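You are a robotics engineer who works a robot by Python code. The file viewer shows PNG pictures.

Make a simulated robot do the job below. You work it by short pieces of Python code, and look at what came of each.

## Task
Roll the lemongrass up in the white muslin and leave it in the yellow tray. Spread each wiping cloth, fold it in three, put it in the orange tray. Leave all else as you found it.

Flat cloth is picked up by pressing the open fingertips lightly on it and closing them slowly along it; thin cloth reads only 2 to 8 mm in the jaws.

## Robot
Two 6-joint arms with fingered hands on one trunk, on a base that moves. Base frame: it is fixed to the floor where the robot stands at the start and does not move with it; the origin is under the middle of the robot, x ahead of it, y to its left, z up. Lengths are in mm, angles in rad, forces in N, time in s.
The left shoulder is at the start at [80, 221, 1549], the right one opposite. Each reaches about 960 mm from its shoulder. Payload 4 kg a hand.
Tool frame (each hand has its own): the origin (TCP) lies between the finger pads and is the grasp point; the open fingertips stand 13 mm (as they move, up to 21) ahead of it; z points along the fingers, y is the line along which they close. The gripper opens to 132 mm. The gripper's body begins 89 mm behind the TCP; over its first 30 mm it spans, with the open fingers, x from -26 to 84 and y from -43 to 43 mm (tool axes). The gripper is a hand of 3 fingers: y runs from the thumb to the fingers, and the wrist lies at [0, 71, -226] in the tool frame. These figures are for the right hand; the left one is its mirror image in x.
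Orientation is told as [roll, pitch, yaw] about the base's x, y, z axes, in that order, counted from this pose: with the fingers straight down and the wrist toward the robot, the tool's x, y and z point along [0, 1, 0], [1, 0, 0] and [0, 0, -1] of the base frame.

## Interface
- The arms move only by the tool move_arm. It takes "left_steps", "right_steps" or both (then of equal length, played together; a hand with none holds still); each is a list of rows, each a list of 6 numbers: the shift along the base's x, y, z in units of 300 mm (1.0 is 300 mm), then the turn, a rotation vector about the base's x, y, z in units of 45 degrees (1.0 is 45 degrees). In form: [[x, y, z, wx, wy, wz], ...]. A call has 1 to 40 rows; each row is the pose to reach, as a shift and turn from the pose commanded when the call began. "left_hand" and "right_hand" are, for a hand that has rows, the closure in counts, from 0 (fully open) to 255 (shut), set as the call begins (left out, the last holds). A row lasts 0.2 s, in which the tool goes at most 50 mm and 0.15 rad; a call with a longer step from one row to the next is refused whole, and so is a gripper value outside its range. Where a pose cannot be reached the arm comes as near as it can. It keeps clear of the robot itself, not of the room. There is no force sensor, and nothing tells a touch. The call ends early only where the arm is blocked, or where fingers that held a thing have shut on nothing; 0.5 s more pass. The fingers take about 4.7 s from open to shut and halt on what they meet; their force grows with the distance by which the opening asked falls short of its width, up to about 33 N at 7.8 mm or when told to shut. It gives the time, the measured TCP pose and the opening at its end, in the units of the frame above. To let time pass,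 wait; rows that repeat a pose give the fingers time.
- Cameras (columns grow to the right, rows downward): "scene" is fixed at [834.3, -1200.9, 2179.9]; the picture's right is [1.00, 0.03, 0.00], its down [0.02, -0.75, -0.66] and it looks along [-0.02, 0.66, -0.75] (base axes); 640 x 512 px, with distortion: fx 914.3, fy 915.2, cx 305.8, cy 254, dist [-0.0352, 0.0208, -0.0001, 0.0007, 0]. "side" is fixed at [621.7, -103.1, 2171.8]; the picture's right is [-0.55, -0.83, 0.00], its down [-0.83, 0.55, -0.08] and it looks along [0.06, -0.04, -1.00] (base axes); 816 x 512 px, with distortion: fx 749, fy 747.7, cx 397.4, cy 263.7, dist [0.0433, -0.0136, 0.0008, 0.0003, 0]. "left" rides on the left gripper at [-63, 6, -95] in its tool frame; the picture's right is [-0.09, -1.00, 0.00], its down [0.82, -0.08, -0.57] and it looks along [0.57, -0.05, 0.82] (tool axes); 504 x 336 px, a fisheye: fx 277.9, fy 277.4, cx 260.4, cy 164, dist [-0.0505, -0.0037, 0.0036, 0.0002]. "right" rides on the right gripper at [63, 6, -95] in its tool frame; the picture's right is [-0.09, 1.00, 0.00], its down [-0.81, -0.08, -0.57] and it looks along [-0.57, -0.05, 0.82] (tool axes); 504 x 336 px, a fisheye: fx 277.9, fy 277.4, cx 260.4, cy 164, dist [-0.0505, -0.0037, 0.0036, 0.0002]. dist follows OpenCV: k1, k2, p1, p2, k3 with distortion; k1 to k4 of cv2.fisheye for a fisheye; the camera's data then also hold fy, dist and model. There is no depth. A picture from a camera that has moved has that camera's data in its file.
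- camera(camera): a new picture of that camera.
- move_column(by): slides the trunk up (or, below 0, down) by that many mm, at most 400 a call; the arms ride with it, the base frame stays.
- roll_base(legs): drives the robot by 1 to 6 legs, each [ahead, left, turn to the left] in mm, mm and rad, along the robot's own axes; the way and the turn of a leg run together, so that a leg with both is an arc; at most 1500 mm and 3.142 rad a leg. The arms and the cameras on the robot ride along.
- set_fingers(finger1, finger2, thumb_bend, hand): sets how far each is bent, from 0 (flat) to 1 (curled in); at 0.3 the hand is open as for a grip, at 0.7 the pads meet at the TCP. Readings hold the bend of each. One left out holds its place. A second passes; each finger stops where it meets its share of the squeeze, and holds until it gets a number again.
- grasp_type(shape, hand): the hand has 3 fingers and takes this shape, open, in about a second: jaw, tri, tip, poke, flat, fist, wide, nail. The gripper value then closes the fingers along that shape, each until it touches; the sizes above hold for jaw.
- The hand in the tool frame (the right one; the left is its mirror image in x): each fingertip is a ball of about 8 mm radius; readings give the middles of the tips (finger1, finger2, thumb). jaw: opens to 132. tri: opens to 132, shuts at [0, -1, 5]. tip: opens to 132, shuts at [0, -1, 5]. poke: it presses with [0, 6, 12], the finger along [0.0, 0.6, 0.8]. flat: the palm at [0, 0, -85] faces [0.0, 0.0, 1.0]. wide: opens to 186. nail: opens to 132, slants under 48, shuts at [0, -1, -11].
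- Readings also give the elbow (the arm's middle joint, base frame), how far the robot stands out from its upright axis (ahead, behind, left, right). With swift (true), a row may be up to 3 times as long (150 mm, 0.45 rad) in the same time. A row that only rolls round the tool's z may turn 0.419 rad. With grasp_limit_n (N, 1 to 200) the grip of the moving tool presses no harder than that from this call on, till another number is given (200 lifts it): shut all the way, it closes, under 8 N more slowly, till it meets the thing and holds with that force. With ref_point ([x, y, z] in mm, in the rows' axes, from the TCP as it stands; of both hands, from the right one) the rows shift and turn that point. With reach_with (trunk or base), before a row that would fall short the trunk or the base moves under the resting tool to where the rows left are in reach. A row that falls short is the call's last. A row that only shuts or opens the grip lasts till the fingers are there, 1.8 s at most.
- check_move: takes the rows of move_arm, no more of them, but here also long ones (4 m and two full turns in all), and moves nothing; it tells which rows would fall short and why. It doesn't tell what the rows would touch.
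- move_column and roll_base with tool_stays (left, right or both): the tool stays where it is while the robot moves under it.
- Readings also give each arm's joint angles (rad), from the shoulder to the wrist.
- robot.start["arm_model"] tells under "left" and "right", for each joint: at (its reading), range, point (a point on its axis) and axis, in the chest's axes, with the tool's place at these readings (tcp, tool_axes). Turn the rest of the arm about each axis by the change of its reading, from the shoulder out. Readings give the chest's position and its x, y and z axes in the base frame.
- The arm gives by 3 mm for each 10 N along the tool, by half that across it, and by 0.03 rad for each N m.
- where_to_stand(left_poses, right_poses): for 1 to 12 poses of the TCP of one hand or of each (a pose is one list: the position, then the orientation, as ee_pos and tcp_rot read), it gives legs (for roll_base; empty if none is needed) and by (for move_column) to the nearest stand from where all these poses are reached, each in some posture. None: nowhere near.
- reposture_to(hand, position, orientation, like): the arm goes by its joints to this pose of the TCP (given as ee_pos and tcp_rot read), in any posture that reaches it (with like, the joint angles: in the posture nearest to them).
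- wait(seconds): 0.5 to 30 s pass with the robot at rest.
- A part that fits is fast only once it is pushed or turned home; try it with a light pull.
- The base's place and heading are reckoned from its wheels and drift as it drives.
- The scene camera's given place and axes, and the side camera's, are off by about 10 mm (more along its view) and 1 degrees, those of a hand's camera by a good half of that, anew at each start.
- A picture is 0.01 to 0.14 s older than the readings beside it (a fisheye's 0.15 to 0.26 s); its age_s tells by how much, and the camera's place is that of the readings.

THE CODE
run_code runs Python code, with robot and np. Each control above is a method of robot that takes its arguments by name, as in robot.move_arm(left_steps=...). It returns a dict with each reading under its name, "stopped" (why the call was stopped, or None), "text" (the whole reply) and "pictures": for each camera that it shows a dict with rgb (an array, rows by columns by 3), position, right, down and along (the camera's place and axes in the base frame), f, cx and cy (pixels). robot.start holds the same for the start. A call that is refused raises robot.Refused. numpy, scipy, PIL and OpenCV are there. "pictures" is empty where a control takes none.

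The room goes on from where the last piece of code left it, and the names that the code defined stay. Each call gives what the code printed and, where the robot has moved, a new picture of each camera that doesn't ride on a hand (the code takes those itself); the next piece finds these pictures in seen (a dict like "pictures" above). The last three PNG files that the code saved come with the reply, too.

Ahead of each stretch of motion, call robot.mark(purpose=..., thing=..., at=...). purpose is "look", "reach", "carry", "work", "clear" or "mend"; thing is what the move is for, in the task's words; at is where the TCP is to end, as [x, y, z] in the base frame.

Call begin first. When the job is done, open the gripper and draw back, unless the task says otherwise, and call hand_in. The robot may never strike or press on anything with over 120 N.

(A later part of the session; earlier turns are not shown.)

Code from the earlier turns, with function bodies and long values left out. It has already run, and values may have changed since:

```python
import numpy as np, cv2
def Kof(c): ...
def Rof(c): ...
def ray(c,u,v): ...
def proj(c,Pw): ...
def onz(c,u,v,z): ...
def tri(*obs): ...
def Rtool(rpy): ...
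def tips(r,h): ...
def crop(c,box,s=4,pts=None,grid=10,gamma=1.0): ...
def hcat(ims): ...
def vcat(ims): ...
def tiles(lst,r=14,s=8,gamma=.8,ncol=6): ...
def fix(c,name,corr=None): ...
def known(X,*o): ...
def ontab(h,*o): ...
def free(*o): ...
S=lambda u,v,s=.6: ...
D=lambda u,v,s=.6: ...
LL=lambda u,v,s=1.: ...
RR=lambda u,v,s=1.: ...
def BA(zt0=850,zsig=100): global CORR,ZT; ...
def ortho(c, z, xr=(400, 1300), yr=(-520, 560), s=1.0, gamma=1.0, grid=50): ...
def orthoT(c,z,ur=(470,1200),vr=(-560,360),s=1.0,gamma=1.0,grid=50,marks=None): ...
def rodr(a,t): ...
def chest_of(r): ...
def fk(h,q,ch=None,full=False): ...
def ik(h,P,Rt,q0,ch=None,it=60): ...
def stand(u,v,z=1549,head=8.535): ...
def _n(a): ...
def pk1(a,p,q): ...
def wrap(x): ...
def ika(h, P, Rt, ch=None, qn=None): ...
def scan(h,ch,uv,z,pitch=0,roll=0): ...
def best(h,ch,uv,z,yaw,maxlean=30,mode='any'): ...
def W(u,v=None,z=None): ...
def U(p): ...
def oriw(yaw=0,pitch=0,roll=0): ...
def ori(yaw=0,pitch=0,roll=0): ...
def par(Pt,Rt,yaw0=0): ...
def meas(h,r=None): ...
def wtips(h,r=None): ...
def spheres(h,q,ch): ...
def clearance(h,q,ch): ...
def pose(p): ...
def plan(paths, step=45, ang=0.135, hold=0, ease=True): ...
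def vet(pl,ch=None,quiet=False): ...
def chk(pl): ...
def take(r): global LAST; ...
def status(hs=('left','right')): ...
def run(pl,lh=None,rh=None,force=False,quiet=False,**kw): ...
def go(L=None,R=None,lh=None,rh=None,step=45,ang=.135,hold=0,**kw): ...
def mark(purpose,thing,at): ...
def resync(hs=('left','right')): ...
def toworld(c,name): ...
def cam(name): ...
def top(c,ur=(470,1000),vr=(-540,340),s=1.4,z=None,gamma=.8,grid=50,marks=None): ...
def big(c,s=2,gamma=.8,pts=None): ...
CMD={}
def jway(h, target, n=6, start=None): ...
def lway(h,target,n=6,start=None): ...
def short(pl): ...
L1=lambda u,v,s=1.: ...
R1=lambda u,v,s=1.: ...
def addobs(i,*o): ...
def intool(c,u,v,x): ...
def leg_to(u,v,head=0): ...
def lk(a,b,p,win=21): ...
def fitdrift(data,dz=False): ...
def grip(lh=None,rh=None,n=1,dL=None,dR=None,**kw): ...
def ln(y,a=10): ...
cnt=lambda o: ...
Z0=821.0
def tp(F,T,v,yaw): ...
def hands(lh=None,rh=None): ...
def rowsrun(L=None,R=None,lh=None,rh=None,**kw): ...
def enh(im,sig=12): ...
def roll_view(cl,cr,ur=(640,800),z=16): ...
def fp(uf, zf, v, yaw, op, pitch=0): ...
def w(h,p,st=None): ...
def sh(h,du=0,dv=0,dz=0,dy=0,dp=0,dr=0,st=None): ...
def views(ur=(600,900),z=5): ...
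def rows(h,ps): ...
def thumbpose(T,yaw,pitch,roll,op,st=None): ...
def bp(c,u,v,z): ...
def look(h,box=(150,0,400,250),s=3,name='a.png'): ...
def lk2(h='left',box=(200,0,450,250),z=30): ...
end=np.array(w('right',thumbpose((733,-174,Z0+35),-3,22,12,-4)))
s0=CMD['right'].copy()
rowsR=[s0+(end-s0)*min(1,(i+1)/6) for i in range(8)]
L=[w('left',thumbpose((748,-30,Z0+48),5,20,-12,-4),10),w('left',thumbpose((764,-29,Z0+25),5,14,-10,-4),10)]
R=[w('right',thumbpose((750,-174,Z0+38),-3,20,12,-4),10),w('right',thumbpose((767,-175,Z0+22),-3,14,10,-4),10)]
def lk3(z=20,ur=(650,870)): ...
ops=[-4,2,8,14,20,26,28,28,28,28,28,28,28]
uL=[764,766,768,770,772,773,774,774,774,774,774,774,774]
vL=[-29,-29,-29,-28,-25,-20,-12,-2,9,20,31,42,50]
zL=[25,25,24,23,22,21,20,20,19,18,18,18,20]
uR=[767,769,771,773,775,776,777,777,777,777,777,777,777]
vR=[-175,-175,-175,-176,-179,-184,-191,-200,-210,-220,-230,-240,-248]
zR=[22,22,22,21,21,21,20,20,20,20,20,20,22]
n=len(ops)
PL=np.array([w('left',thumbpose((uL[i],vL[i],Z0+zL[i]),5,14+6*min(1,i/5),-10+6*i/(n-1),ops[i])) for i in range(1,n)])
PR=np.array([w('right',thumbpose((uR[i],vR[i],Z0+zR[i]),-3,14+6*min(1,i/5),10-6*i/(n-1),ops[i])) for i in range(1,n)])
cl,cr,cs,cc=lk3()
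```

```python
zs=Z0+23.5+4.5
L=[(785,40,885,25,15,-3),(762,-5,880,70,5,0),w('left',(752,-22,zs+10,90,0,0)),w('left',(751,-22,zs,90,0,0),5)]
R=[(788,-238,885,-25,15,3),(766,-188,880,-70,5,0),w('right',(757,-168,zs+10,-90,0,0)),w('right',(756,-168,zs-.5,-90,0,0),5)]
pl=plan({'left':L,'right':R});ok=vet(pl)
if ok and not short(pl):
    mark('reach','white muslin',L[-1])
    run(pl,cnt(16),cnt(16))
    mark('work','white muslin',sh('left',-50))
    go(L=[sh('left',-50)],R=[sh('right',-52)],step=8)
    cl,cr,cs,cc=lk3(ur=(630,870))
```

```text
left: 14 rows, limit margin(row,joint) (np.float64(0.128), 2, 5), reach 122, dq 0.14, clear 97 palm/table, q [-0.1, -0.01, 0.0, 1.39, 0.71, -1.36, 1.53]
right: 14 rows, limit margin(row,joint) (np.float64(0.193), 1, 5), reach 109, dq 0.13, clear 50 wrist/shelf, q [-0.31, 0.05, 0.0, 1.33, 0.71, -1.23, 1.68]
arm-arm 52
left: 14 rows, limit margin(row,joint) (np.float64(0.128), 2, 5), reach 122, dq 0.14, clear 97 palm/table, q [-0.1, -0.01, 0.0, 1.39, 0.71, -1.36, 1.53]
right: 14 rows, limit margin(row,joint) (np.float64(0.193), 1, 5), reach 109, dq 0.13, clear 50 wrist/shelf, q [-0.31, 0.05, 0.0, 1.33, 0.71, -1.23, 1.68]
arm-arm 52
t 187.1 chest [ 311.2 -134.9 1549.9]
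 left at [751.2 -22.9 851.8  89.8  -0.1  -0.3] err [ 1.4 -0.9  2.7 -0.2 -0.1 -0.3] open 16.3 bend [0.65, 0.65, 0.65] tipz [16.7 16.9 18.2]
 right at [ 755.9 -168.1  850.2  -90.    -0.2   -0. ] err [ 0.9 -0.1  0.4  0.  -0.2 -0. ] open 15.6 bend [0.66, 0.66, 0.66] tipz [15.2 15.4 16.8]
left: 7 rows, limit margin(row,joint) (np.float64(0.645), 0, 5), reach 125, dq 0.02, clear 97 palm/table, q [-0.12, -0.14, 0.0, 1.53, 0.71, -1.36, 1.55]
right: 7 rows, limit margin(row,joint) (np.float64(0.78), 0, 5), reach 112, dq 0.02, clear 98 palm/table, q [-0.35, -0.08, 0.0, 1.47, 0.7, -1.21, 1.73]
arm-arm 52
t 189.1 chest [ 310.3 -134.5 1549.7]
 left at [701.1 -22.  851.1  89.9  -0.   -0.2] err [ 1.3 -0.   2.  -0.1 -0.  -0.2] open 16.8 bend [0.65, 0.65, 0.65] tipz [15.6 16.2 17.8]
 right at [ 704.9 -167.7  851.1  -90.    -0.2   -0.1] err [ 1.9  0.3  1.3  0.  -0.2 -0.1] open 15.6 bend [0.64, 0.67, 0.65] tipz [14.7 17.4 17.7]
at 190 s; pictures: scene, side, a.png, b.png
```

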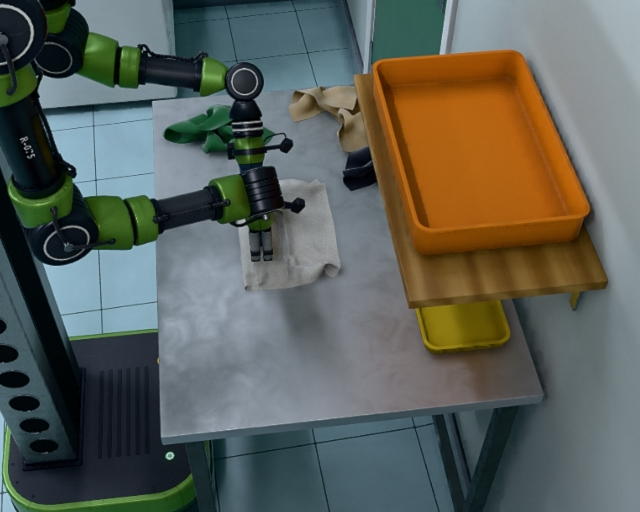

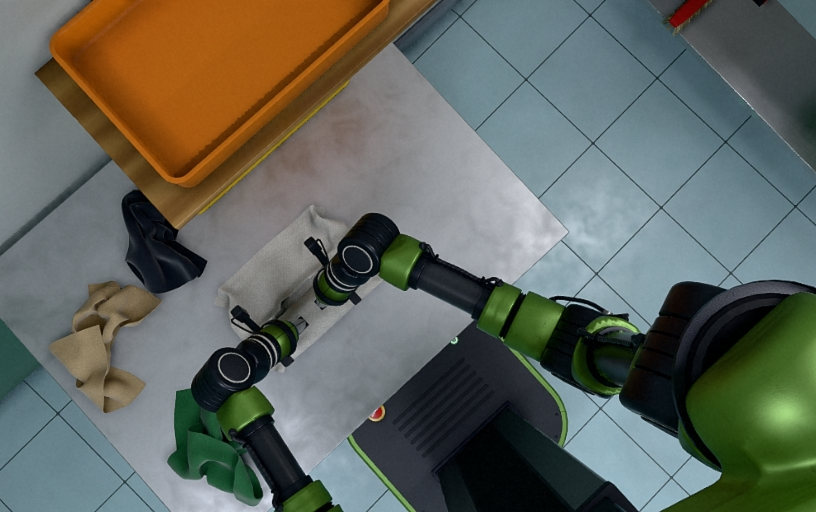

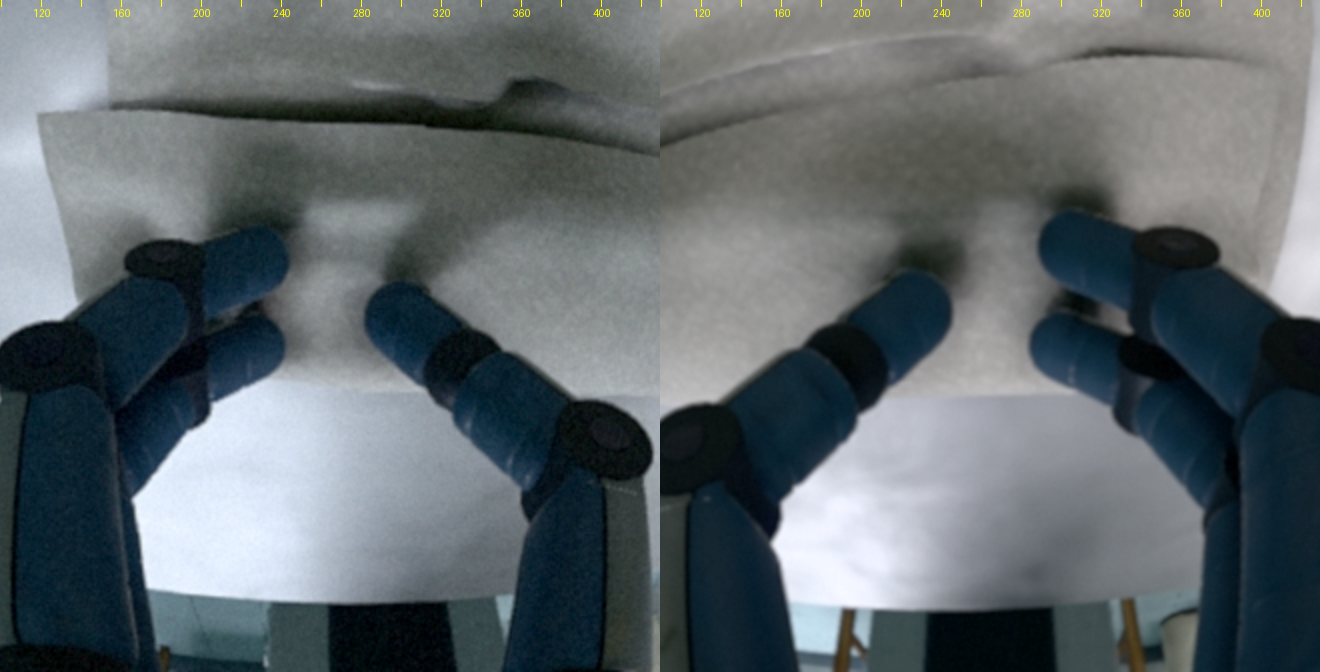

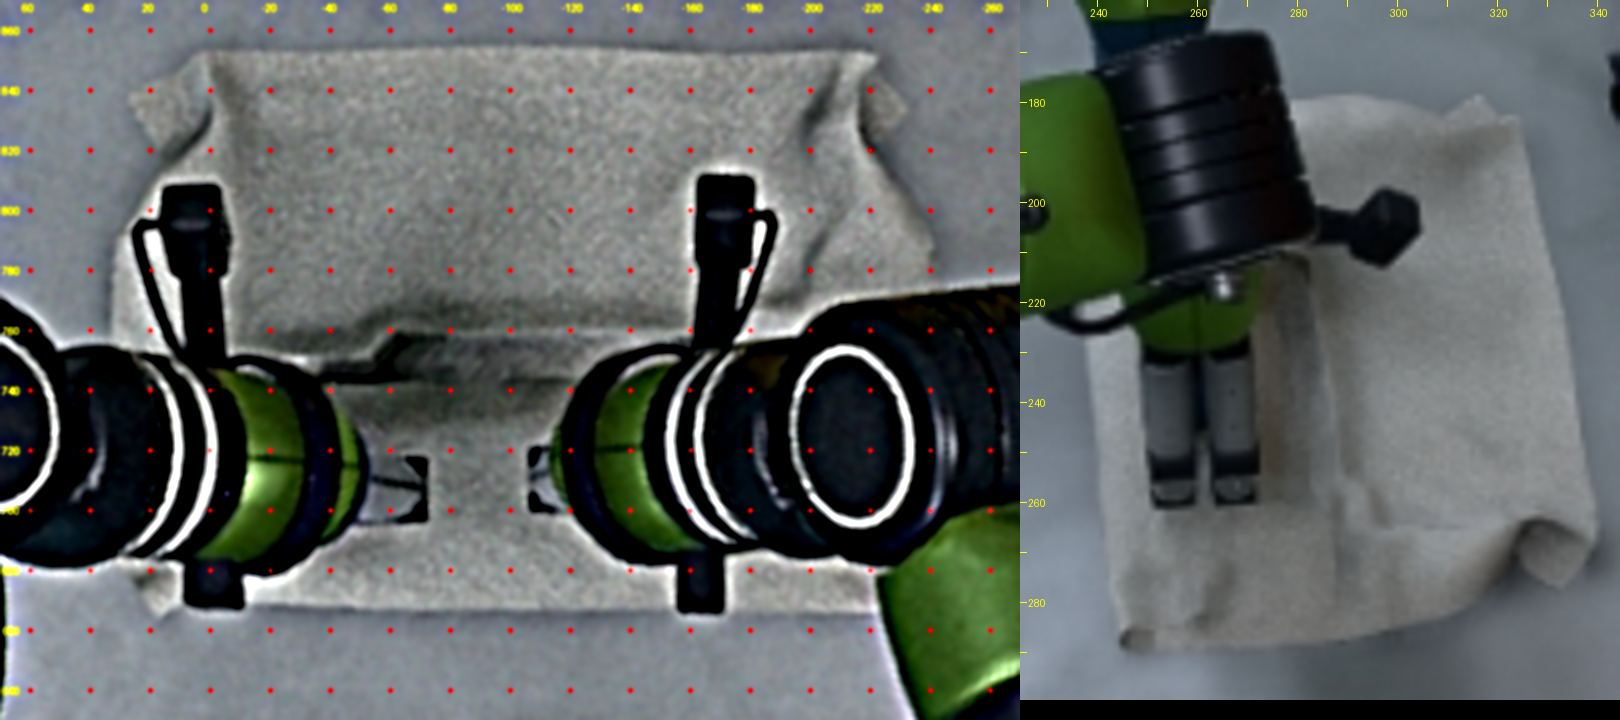

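```python
mark('work','white muslin',sh('left',-30))
go(L=[sh('left',-28)],R=[sh('right',-32)],step=8)
cl,cr=hands();roll_view(cl,cr,(630,800),16)
```

```text
left: 4 rows, limit margin(row,joint) (np.float64(0.654), 0, 5), reach 154, dq 0.02, clear 97 palm/table, q [-0.13, -0.21, 0.0, 1.59, 0.71, -1.34, 1.55]
right: 4 rows, limit margin(row,joint) (np.float64(0.802), 0, 5), reach 142, dq 0.02, clear 98 palm/table, q [-0.39, -0.16, 0.0, 1.55, 0.7, -1.19, 1.75]
arm-arm 52
t 191.5 chest [ 310.4 -134.4 1549.6]
 left at [672.8 -21.8 849.8  90.   -0.1  -0.1] err [ 1.   0.2  0.7 -0.  -0.1 -0.1] open 16.6 bend [0.65, 0.65, 0.65] tipz [14.3 13.7 16.3]
 right at [ 672.9 -168.   852.2  -90.    -0.2   -0.1] err [ 1.9  0.   2.4  0.  -0.2 -0.1] open 16.8 bend [0.65, 0.64, 0.65] tipz [17.2 16.9 18.8]
at 193 s; pictures: scene, side, a.png, b.png, c.png
```

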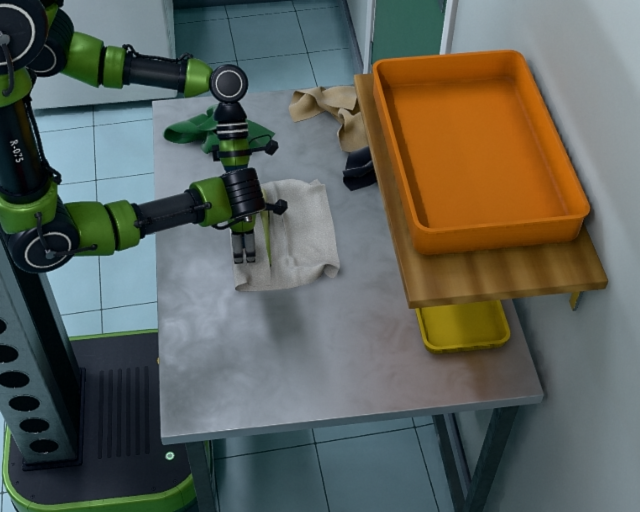

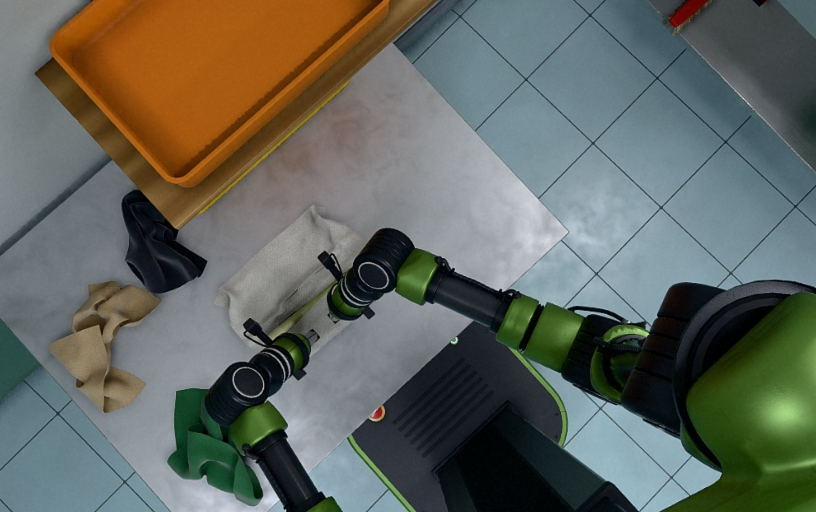

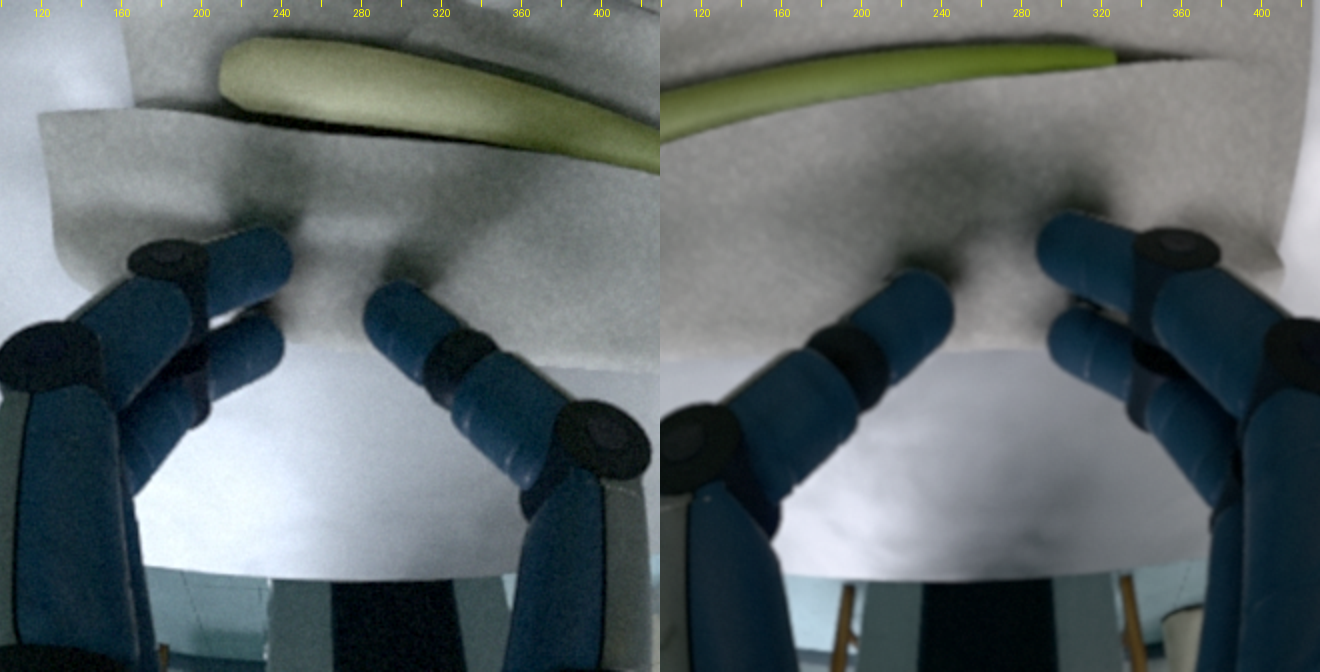

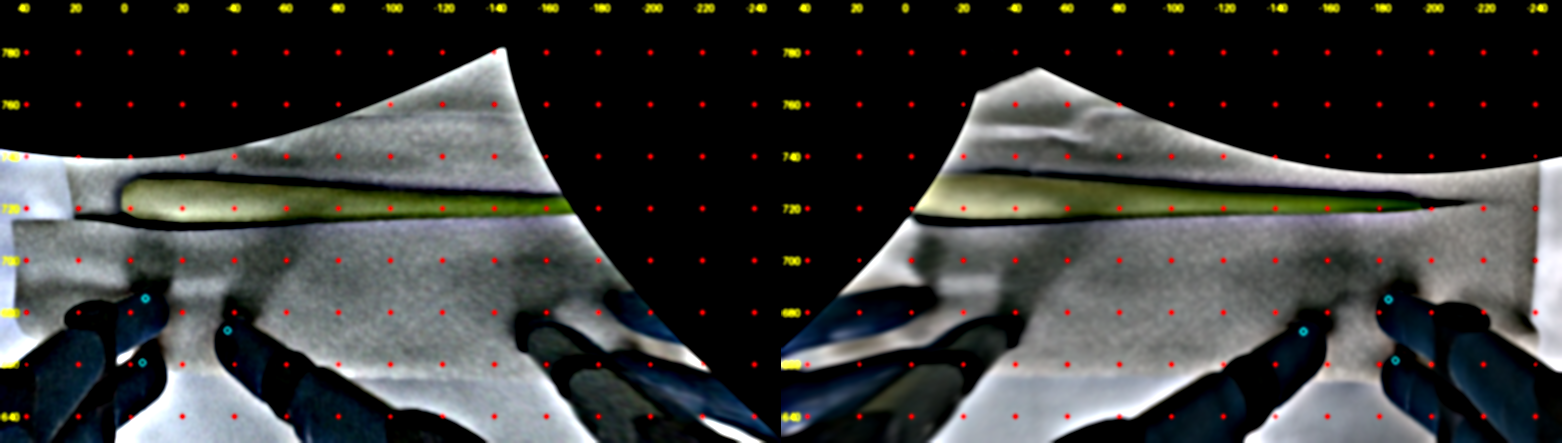

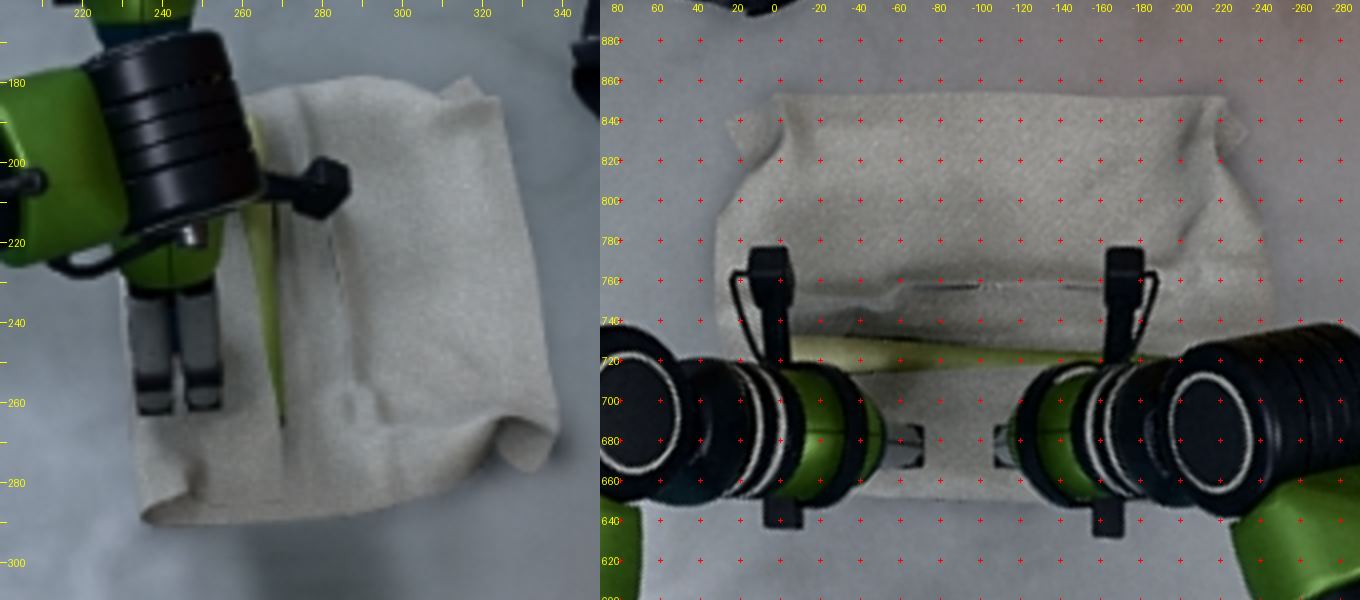

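```python
mark('work','white muslin',sh('left',22))
go(L=[sh('left',22)],R=[sh('right',17)],step=6)
cl,cr=hands();roll_view(cl,cr,(630,800),16)
```

```text
left: 4 rows, limit margin(row,joint) (np.float64(0.654), 3, 5), reach 153, dq 0.01, clear 97 palm/table, q [-0.12, -0.15, 0.0, 1.54, 0.71, -1.35, 1.55]
right: 4 rows, limit margin(row,joint) (np.float64(0.807), 3, 5), reach 146, dq 0.01, clear 98 palm/table, q [-0.37, -0.12, 0.0, 1.51, 0.7, -1.2, 1.74]
arm-arm 52
t 194.2 chest [ 310.9 -134.6 1549.6]
 left at [694.2 -21.8 849.5  89.9  -0.1  -0.1] err [ 0.4  0.2  0.4 -0.1 -0.1 -0.1] open 16.3 bend [0.65, 0.65, 0.65] tipz [14.  15.  15.6]
 right at [ 690.1 -168.2  851.7  -90.1   -0.2    0.2] err [ 2.1 -0.2  1.9 -0.1 -0.2  0.2] open 16.6 bend [0.65, 0.65, 0.65] tipz [16.6 16.8 18.4]
at 195 s; pictures: scene, side, a.png, b.png, c.png
```

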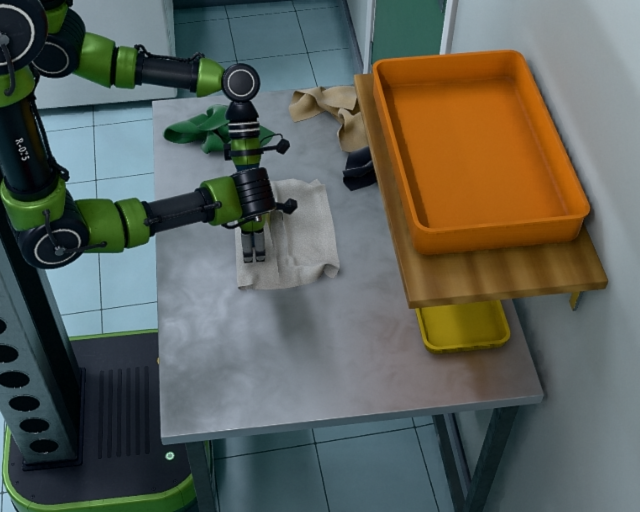

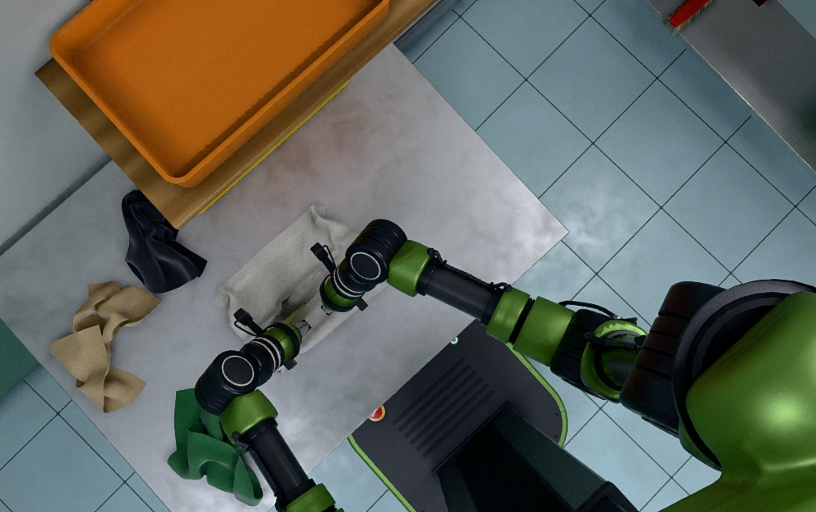

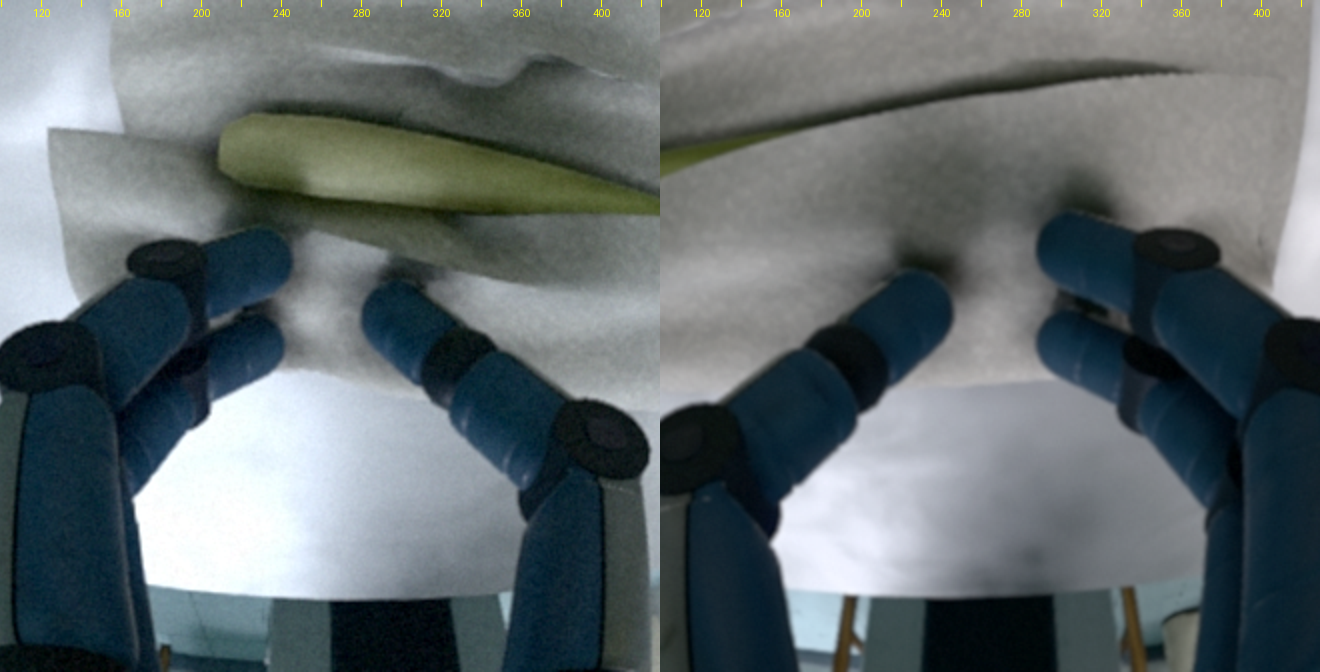

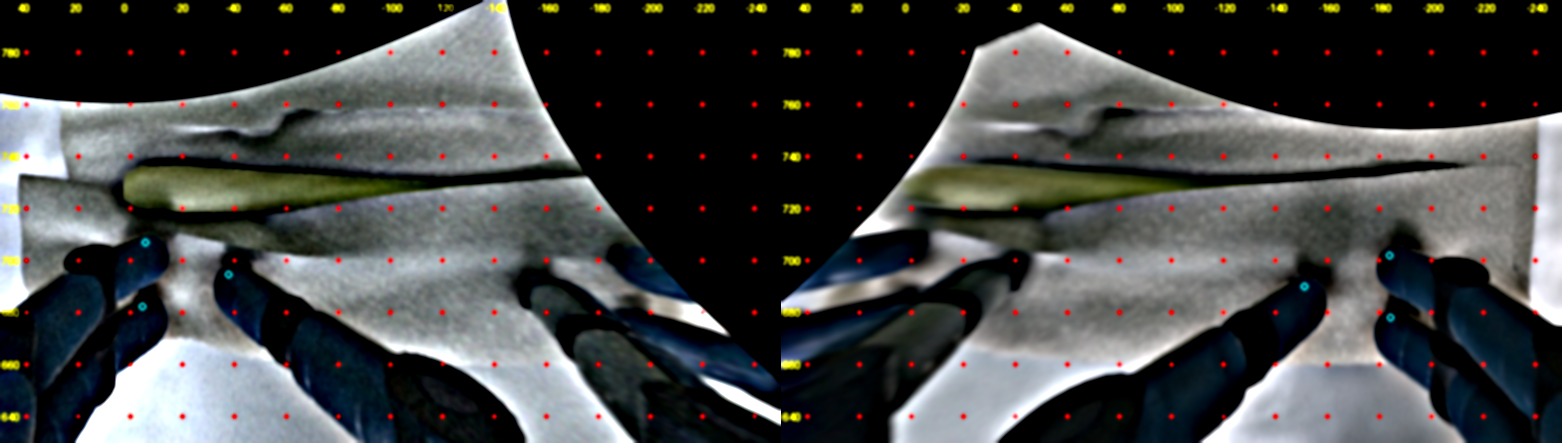

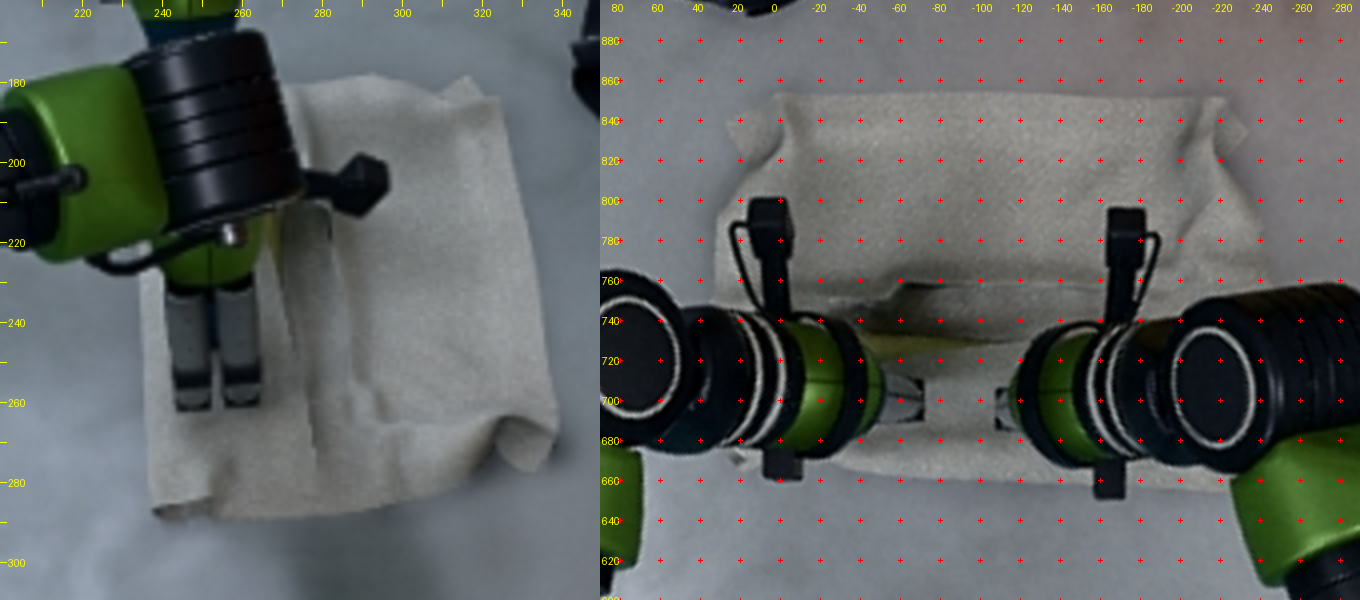

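```python
mark('mend','white muslin',sh('left',-4,-10,16))
s0=CMD['left'].copy()
rowsL=[s0+np.array([0,-11*min(1,(i+1)/4),-1.5*min(1,(i+1)/1),0,0,0]) for i in range(5)]
run({'left':np.array(rowsL)},lh=255,grasp_limit_n=20)
go(L=[sh('left',-5,2,8),sh('left',-5,4,18)],step=6)
cl,cr=hands();roll_view(cl,cr,(630,800),20)
```

```text
left: 5 rows, limit margin(row,joint) (np.float64(0.663), 0, 5), reach 151, dq 0.01, clear 96 palm/table, q [-0.16, -0.15, 0.0, 1.53, 0.71, -1.33, 1.57]
t 197.0 chest [ 310.8 -134.7 1549.6]
 left at [694.8 -32.9 848.3  89.9  -0.1  -0.1] err [ 1.   0.1  0.7 -0.1 -0.1 -0.1] open 0.0 bend [0.72, 0.72, 0.7] tipz [13.3 12.5 15.1]
left: 4 rows, limit margin(row,joint) (np.float64(0.633), 3, 5), reach 156, dq 0.02, clear 99 palm/table, q [-0.15, -0.18, 0.0, 1.61, 0.7, -1.37, 1.6]
t 198.5 chest [ 310.8 -134.5 1549.6]
 left at [689.5 -29.  865.9  89.9  -0.1  -0.1] err [ 0.7 -0.   0.3 -0.1 -0.1 -0.1] open 0.0 bend [0.71, 0.71, 0.7] tipz [31.7 31.5 31.7]
at 200 s; pictures: scene, side, a.png, b.png, c.png
```

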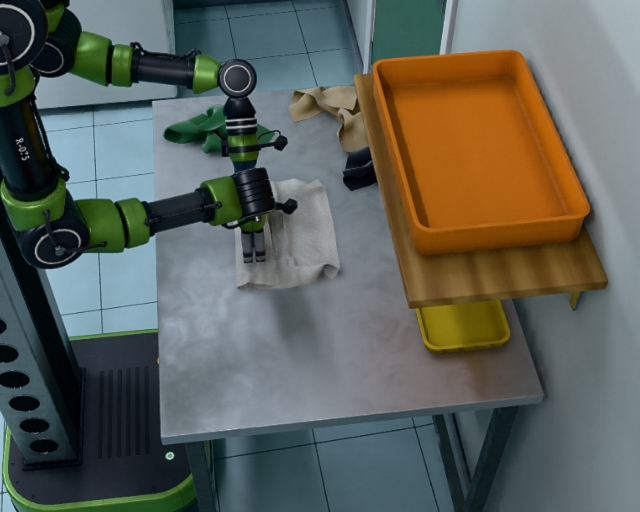

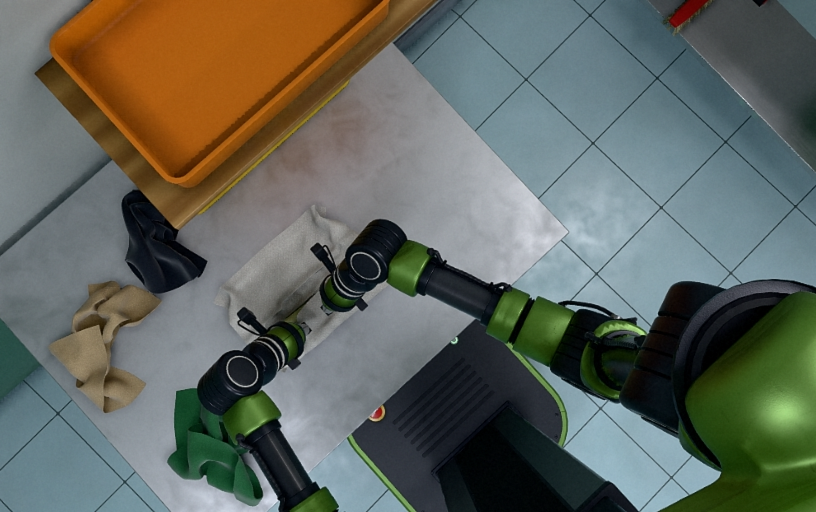

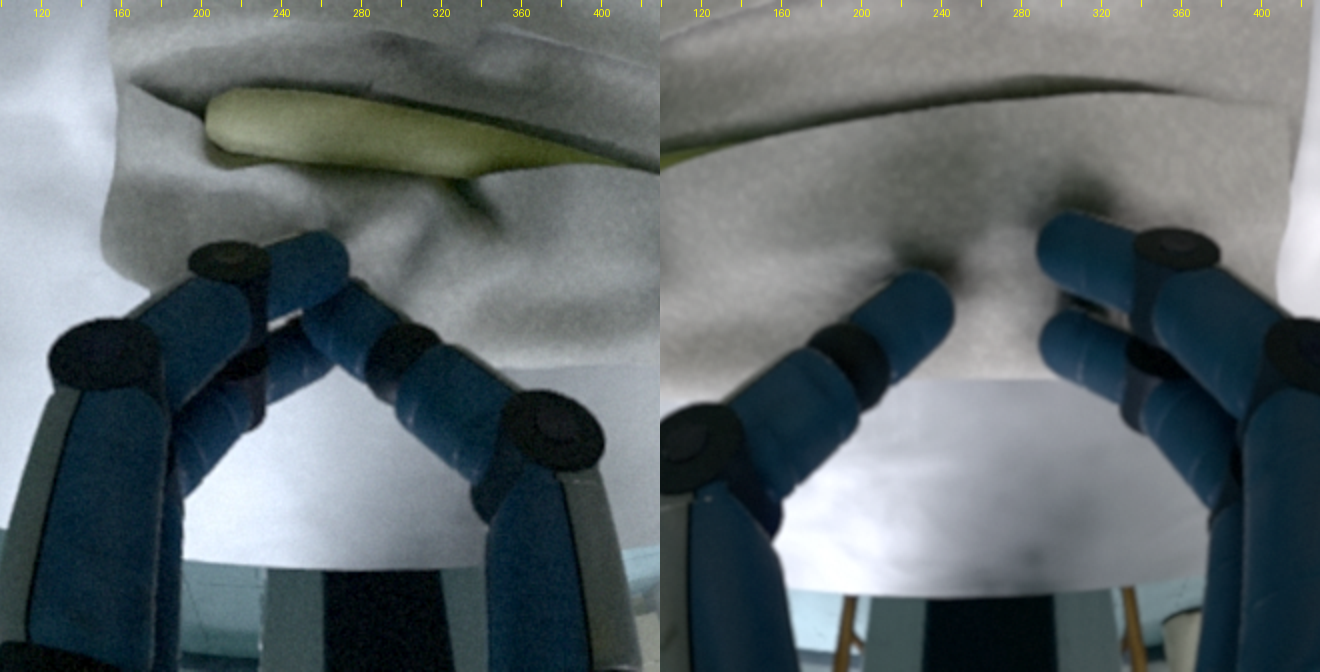

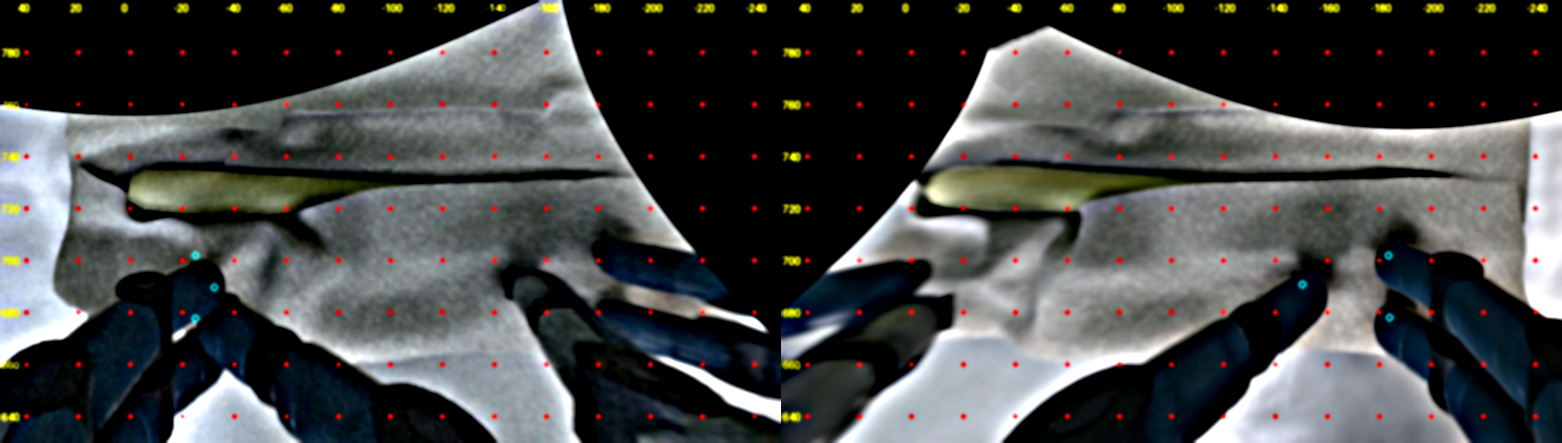

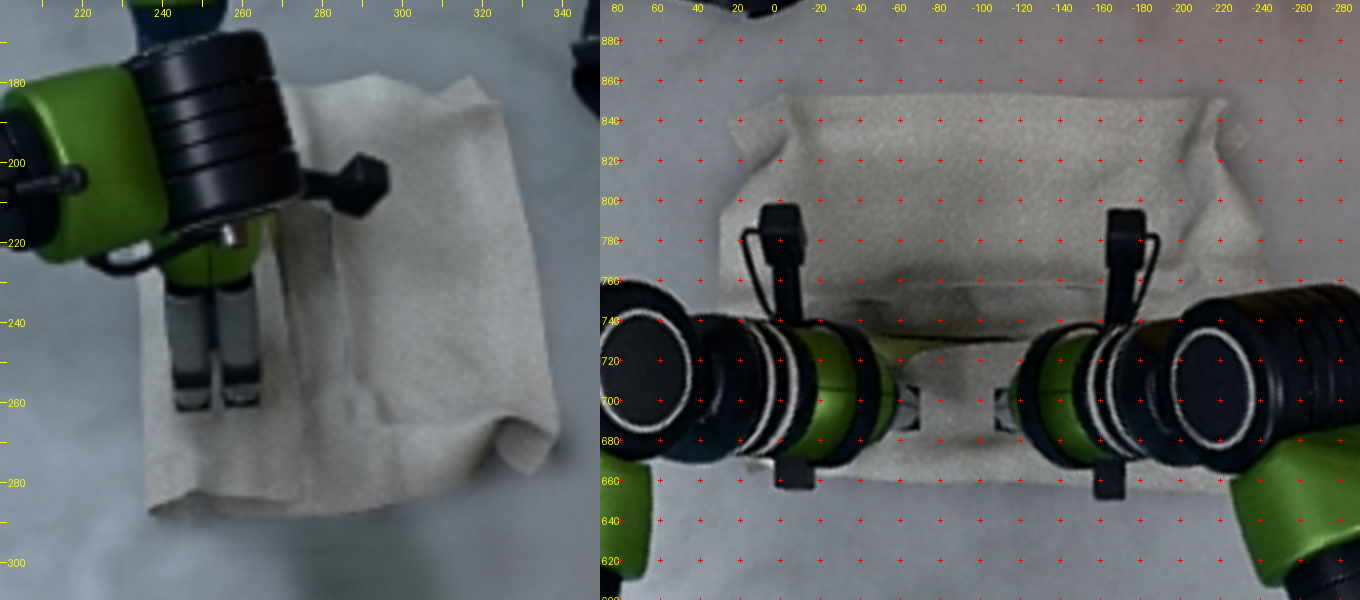

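```python
a=w('left',(696,-31,856,90,0,2),5);b=w('left',(696,-31,846,90,0,2),4)
mark('mend','white muslin',b)
go(L=[sh('left',3,-1,0,st=1.5),a,b],lh=cnt(34))
print(wtips('left'))
cl=look('left',(130,20,390,250))
```

```text
left: 7 rows, limit margin(row,joint) (np.float64(0.633), 0, 5), reach 151, dq 0.02, clear 94 palm/table, q [-0.17, -0.14, 0.0, 1.53, 0.68, -1.32, 1.6]
t 201.7 chest [ 310.4 -134.9 1549.7]
 left at [696.1 -31.8 849.3  89.9   0.1   1.6] err [ 1.3 -0.8  3.2 -0.1  0.1 -0.4] open 35.9 bend [0.6, 0.6, 0.59] tipz [15.  15.1 16. ]
[[707.4  -7.  844.9]
 [684.1  -6.2 845. ]
 [696.3 -55.8 845.8]]
at 202 s; pictures: scene, side, a.png
```

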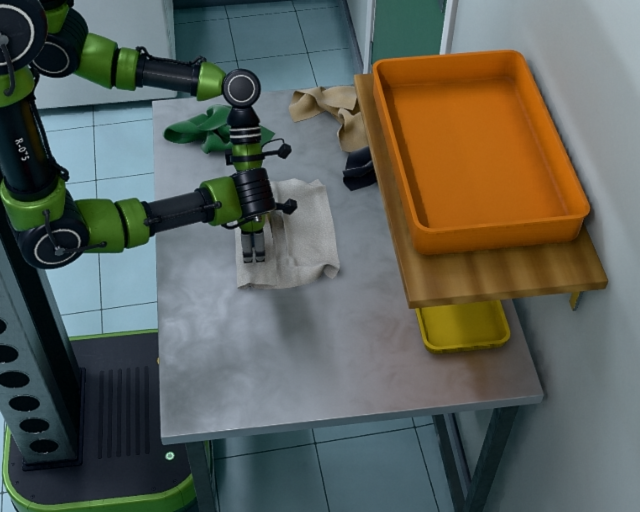

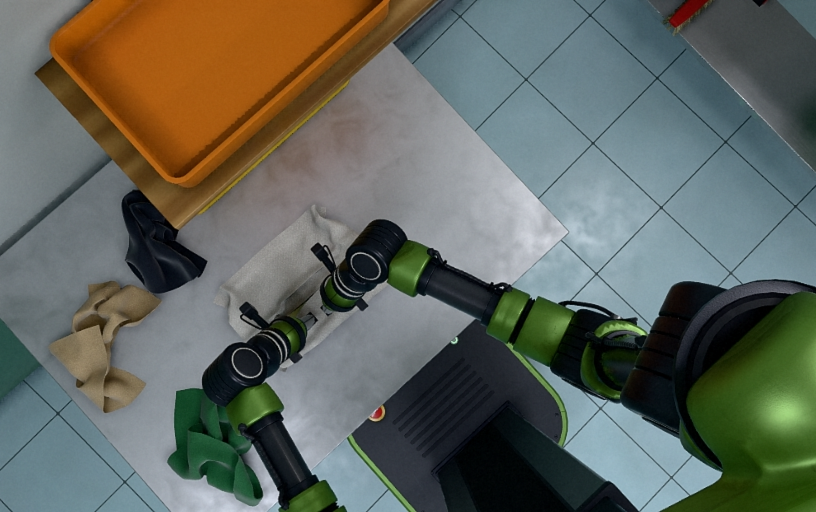

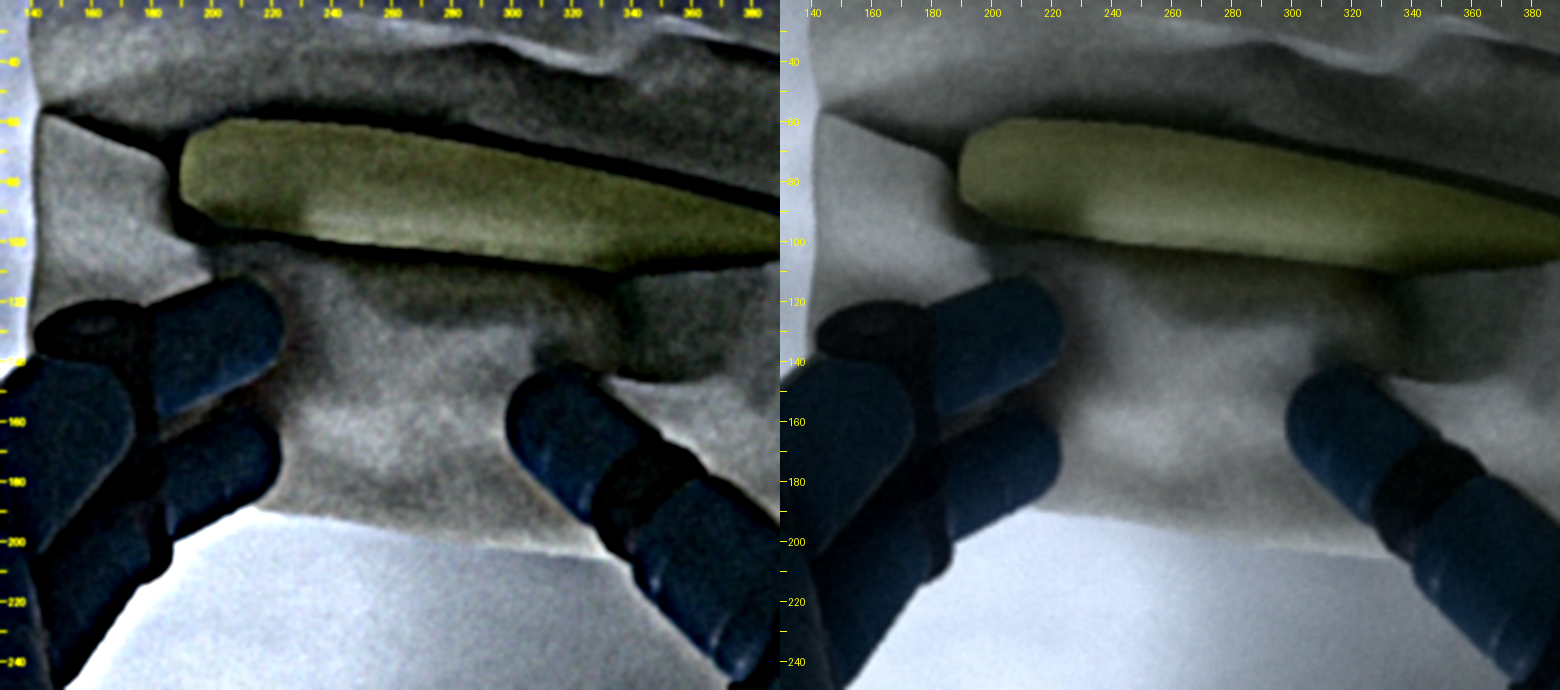

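```python
s0=CMD['left'].copy()
rowsL=[s0+np.array([0,-6*min(1,(i+1)/6),0.3,0,0,0]) for i in range(8)]
run({'left':np.array(rowsL)},lh=255,grasp_limit_n=20)
cl=look('left',(130,20,390,250),name='c.png')
go(L=[sh('left',-4,0,10),sh('left',-6,0,21)],step=6)
cl,cr=hands()
```

```text
left: 8 rows, limit margin(row,joint) (np.float64(0.689), 0, 5), reach 150, dq 0.00, clear 94 palm/table, q [-0.19, -0.14, 0.0, 1.53, 0.68, -1.31, 1.61]
t 204.0 chest [ 310.  -134.9 1549.7]
 left at [696.6 -38.1 850.6  90.    0.1   1.7] err [ 1.8 -1.1  4.2 -0.   0.1 -0.3] open 0.0 bend [0.7, 0.71, 0.7] tipz [14.3 13.7 16.1]
left: 4 rows, limit margin(row,joint) (np.float64(0.653), 3, 5), reach 155, dq 0.02, clear 99 palm/table, q [-0.2, -0.17, 0.0, 1.62, 0.67, -1.35, 1.65]
t 206.0 chest [ 310.8 -134.6 1549.6]
 left at [689.6 -36.9 867.4  89.9   0.    2. ] err [ 0.8  0.1  0.  -0.1  0.   0. ] open 0.0 bend [0.71, 0.73, 0.7] tipz [31.2 32.3 34.7]
at 206 s; pictures: scene, side, c.png, a.png
```

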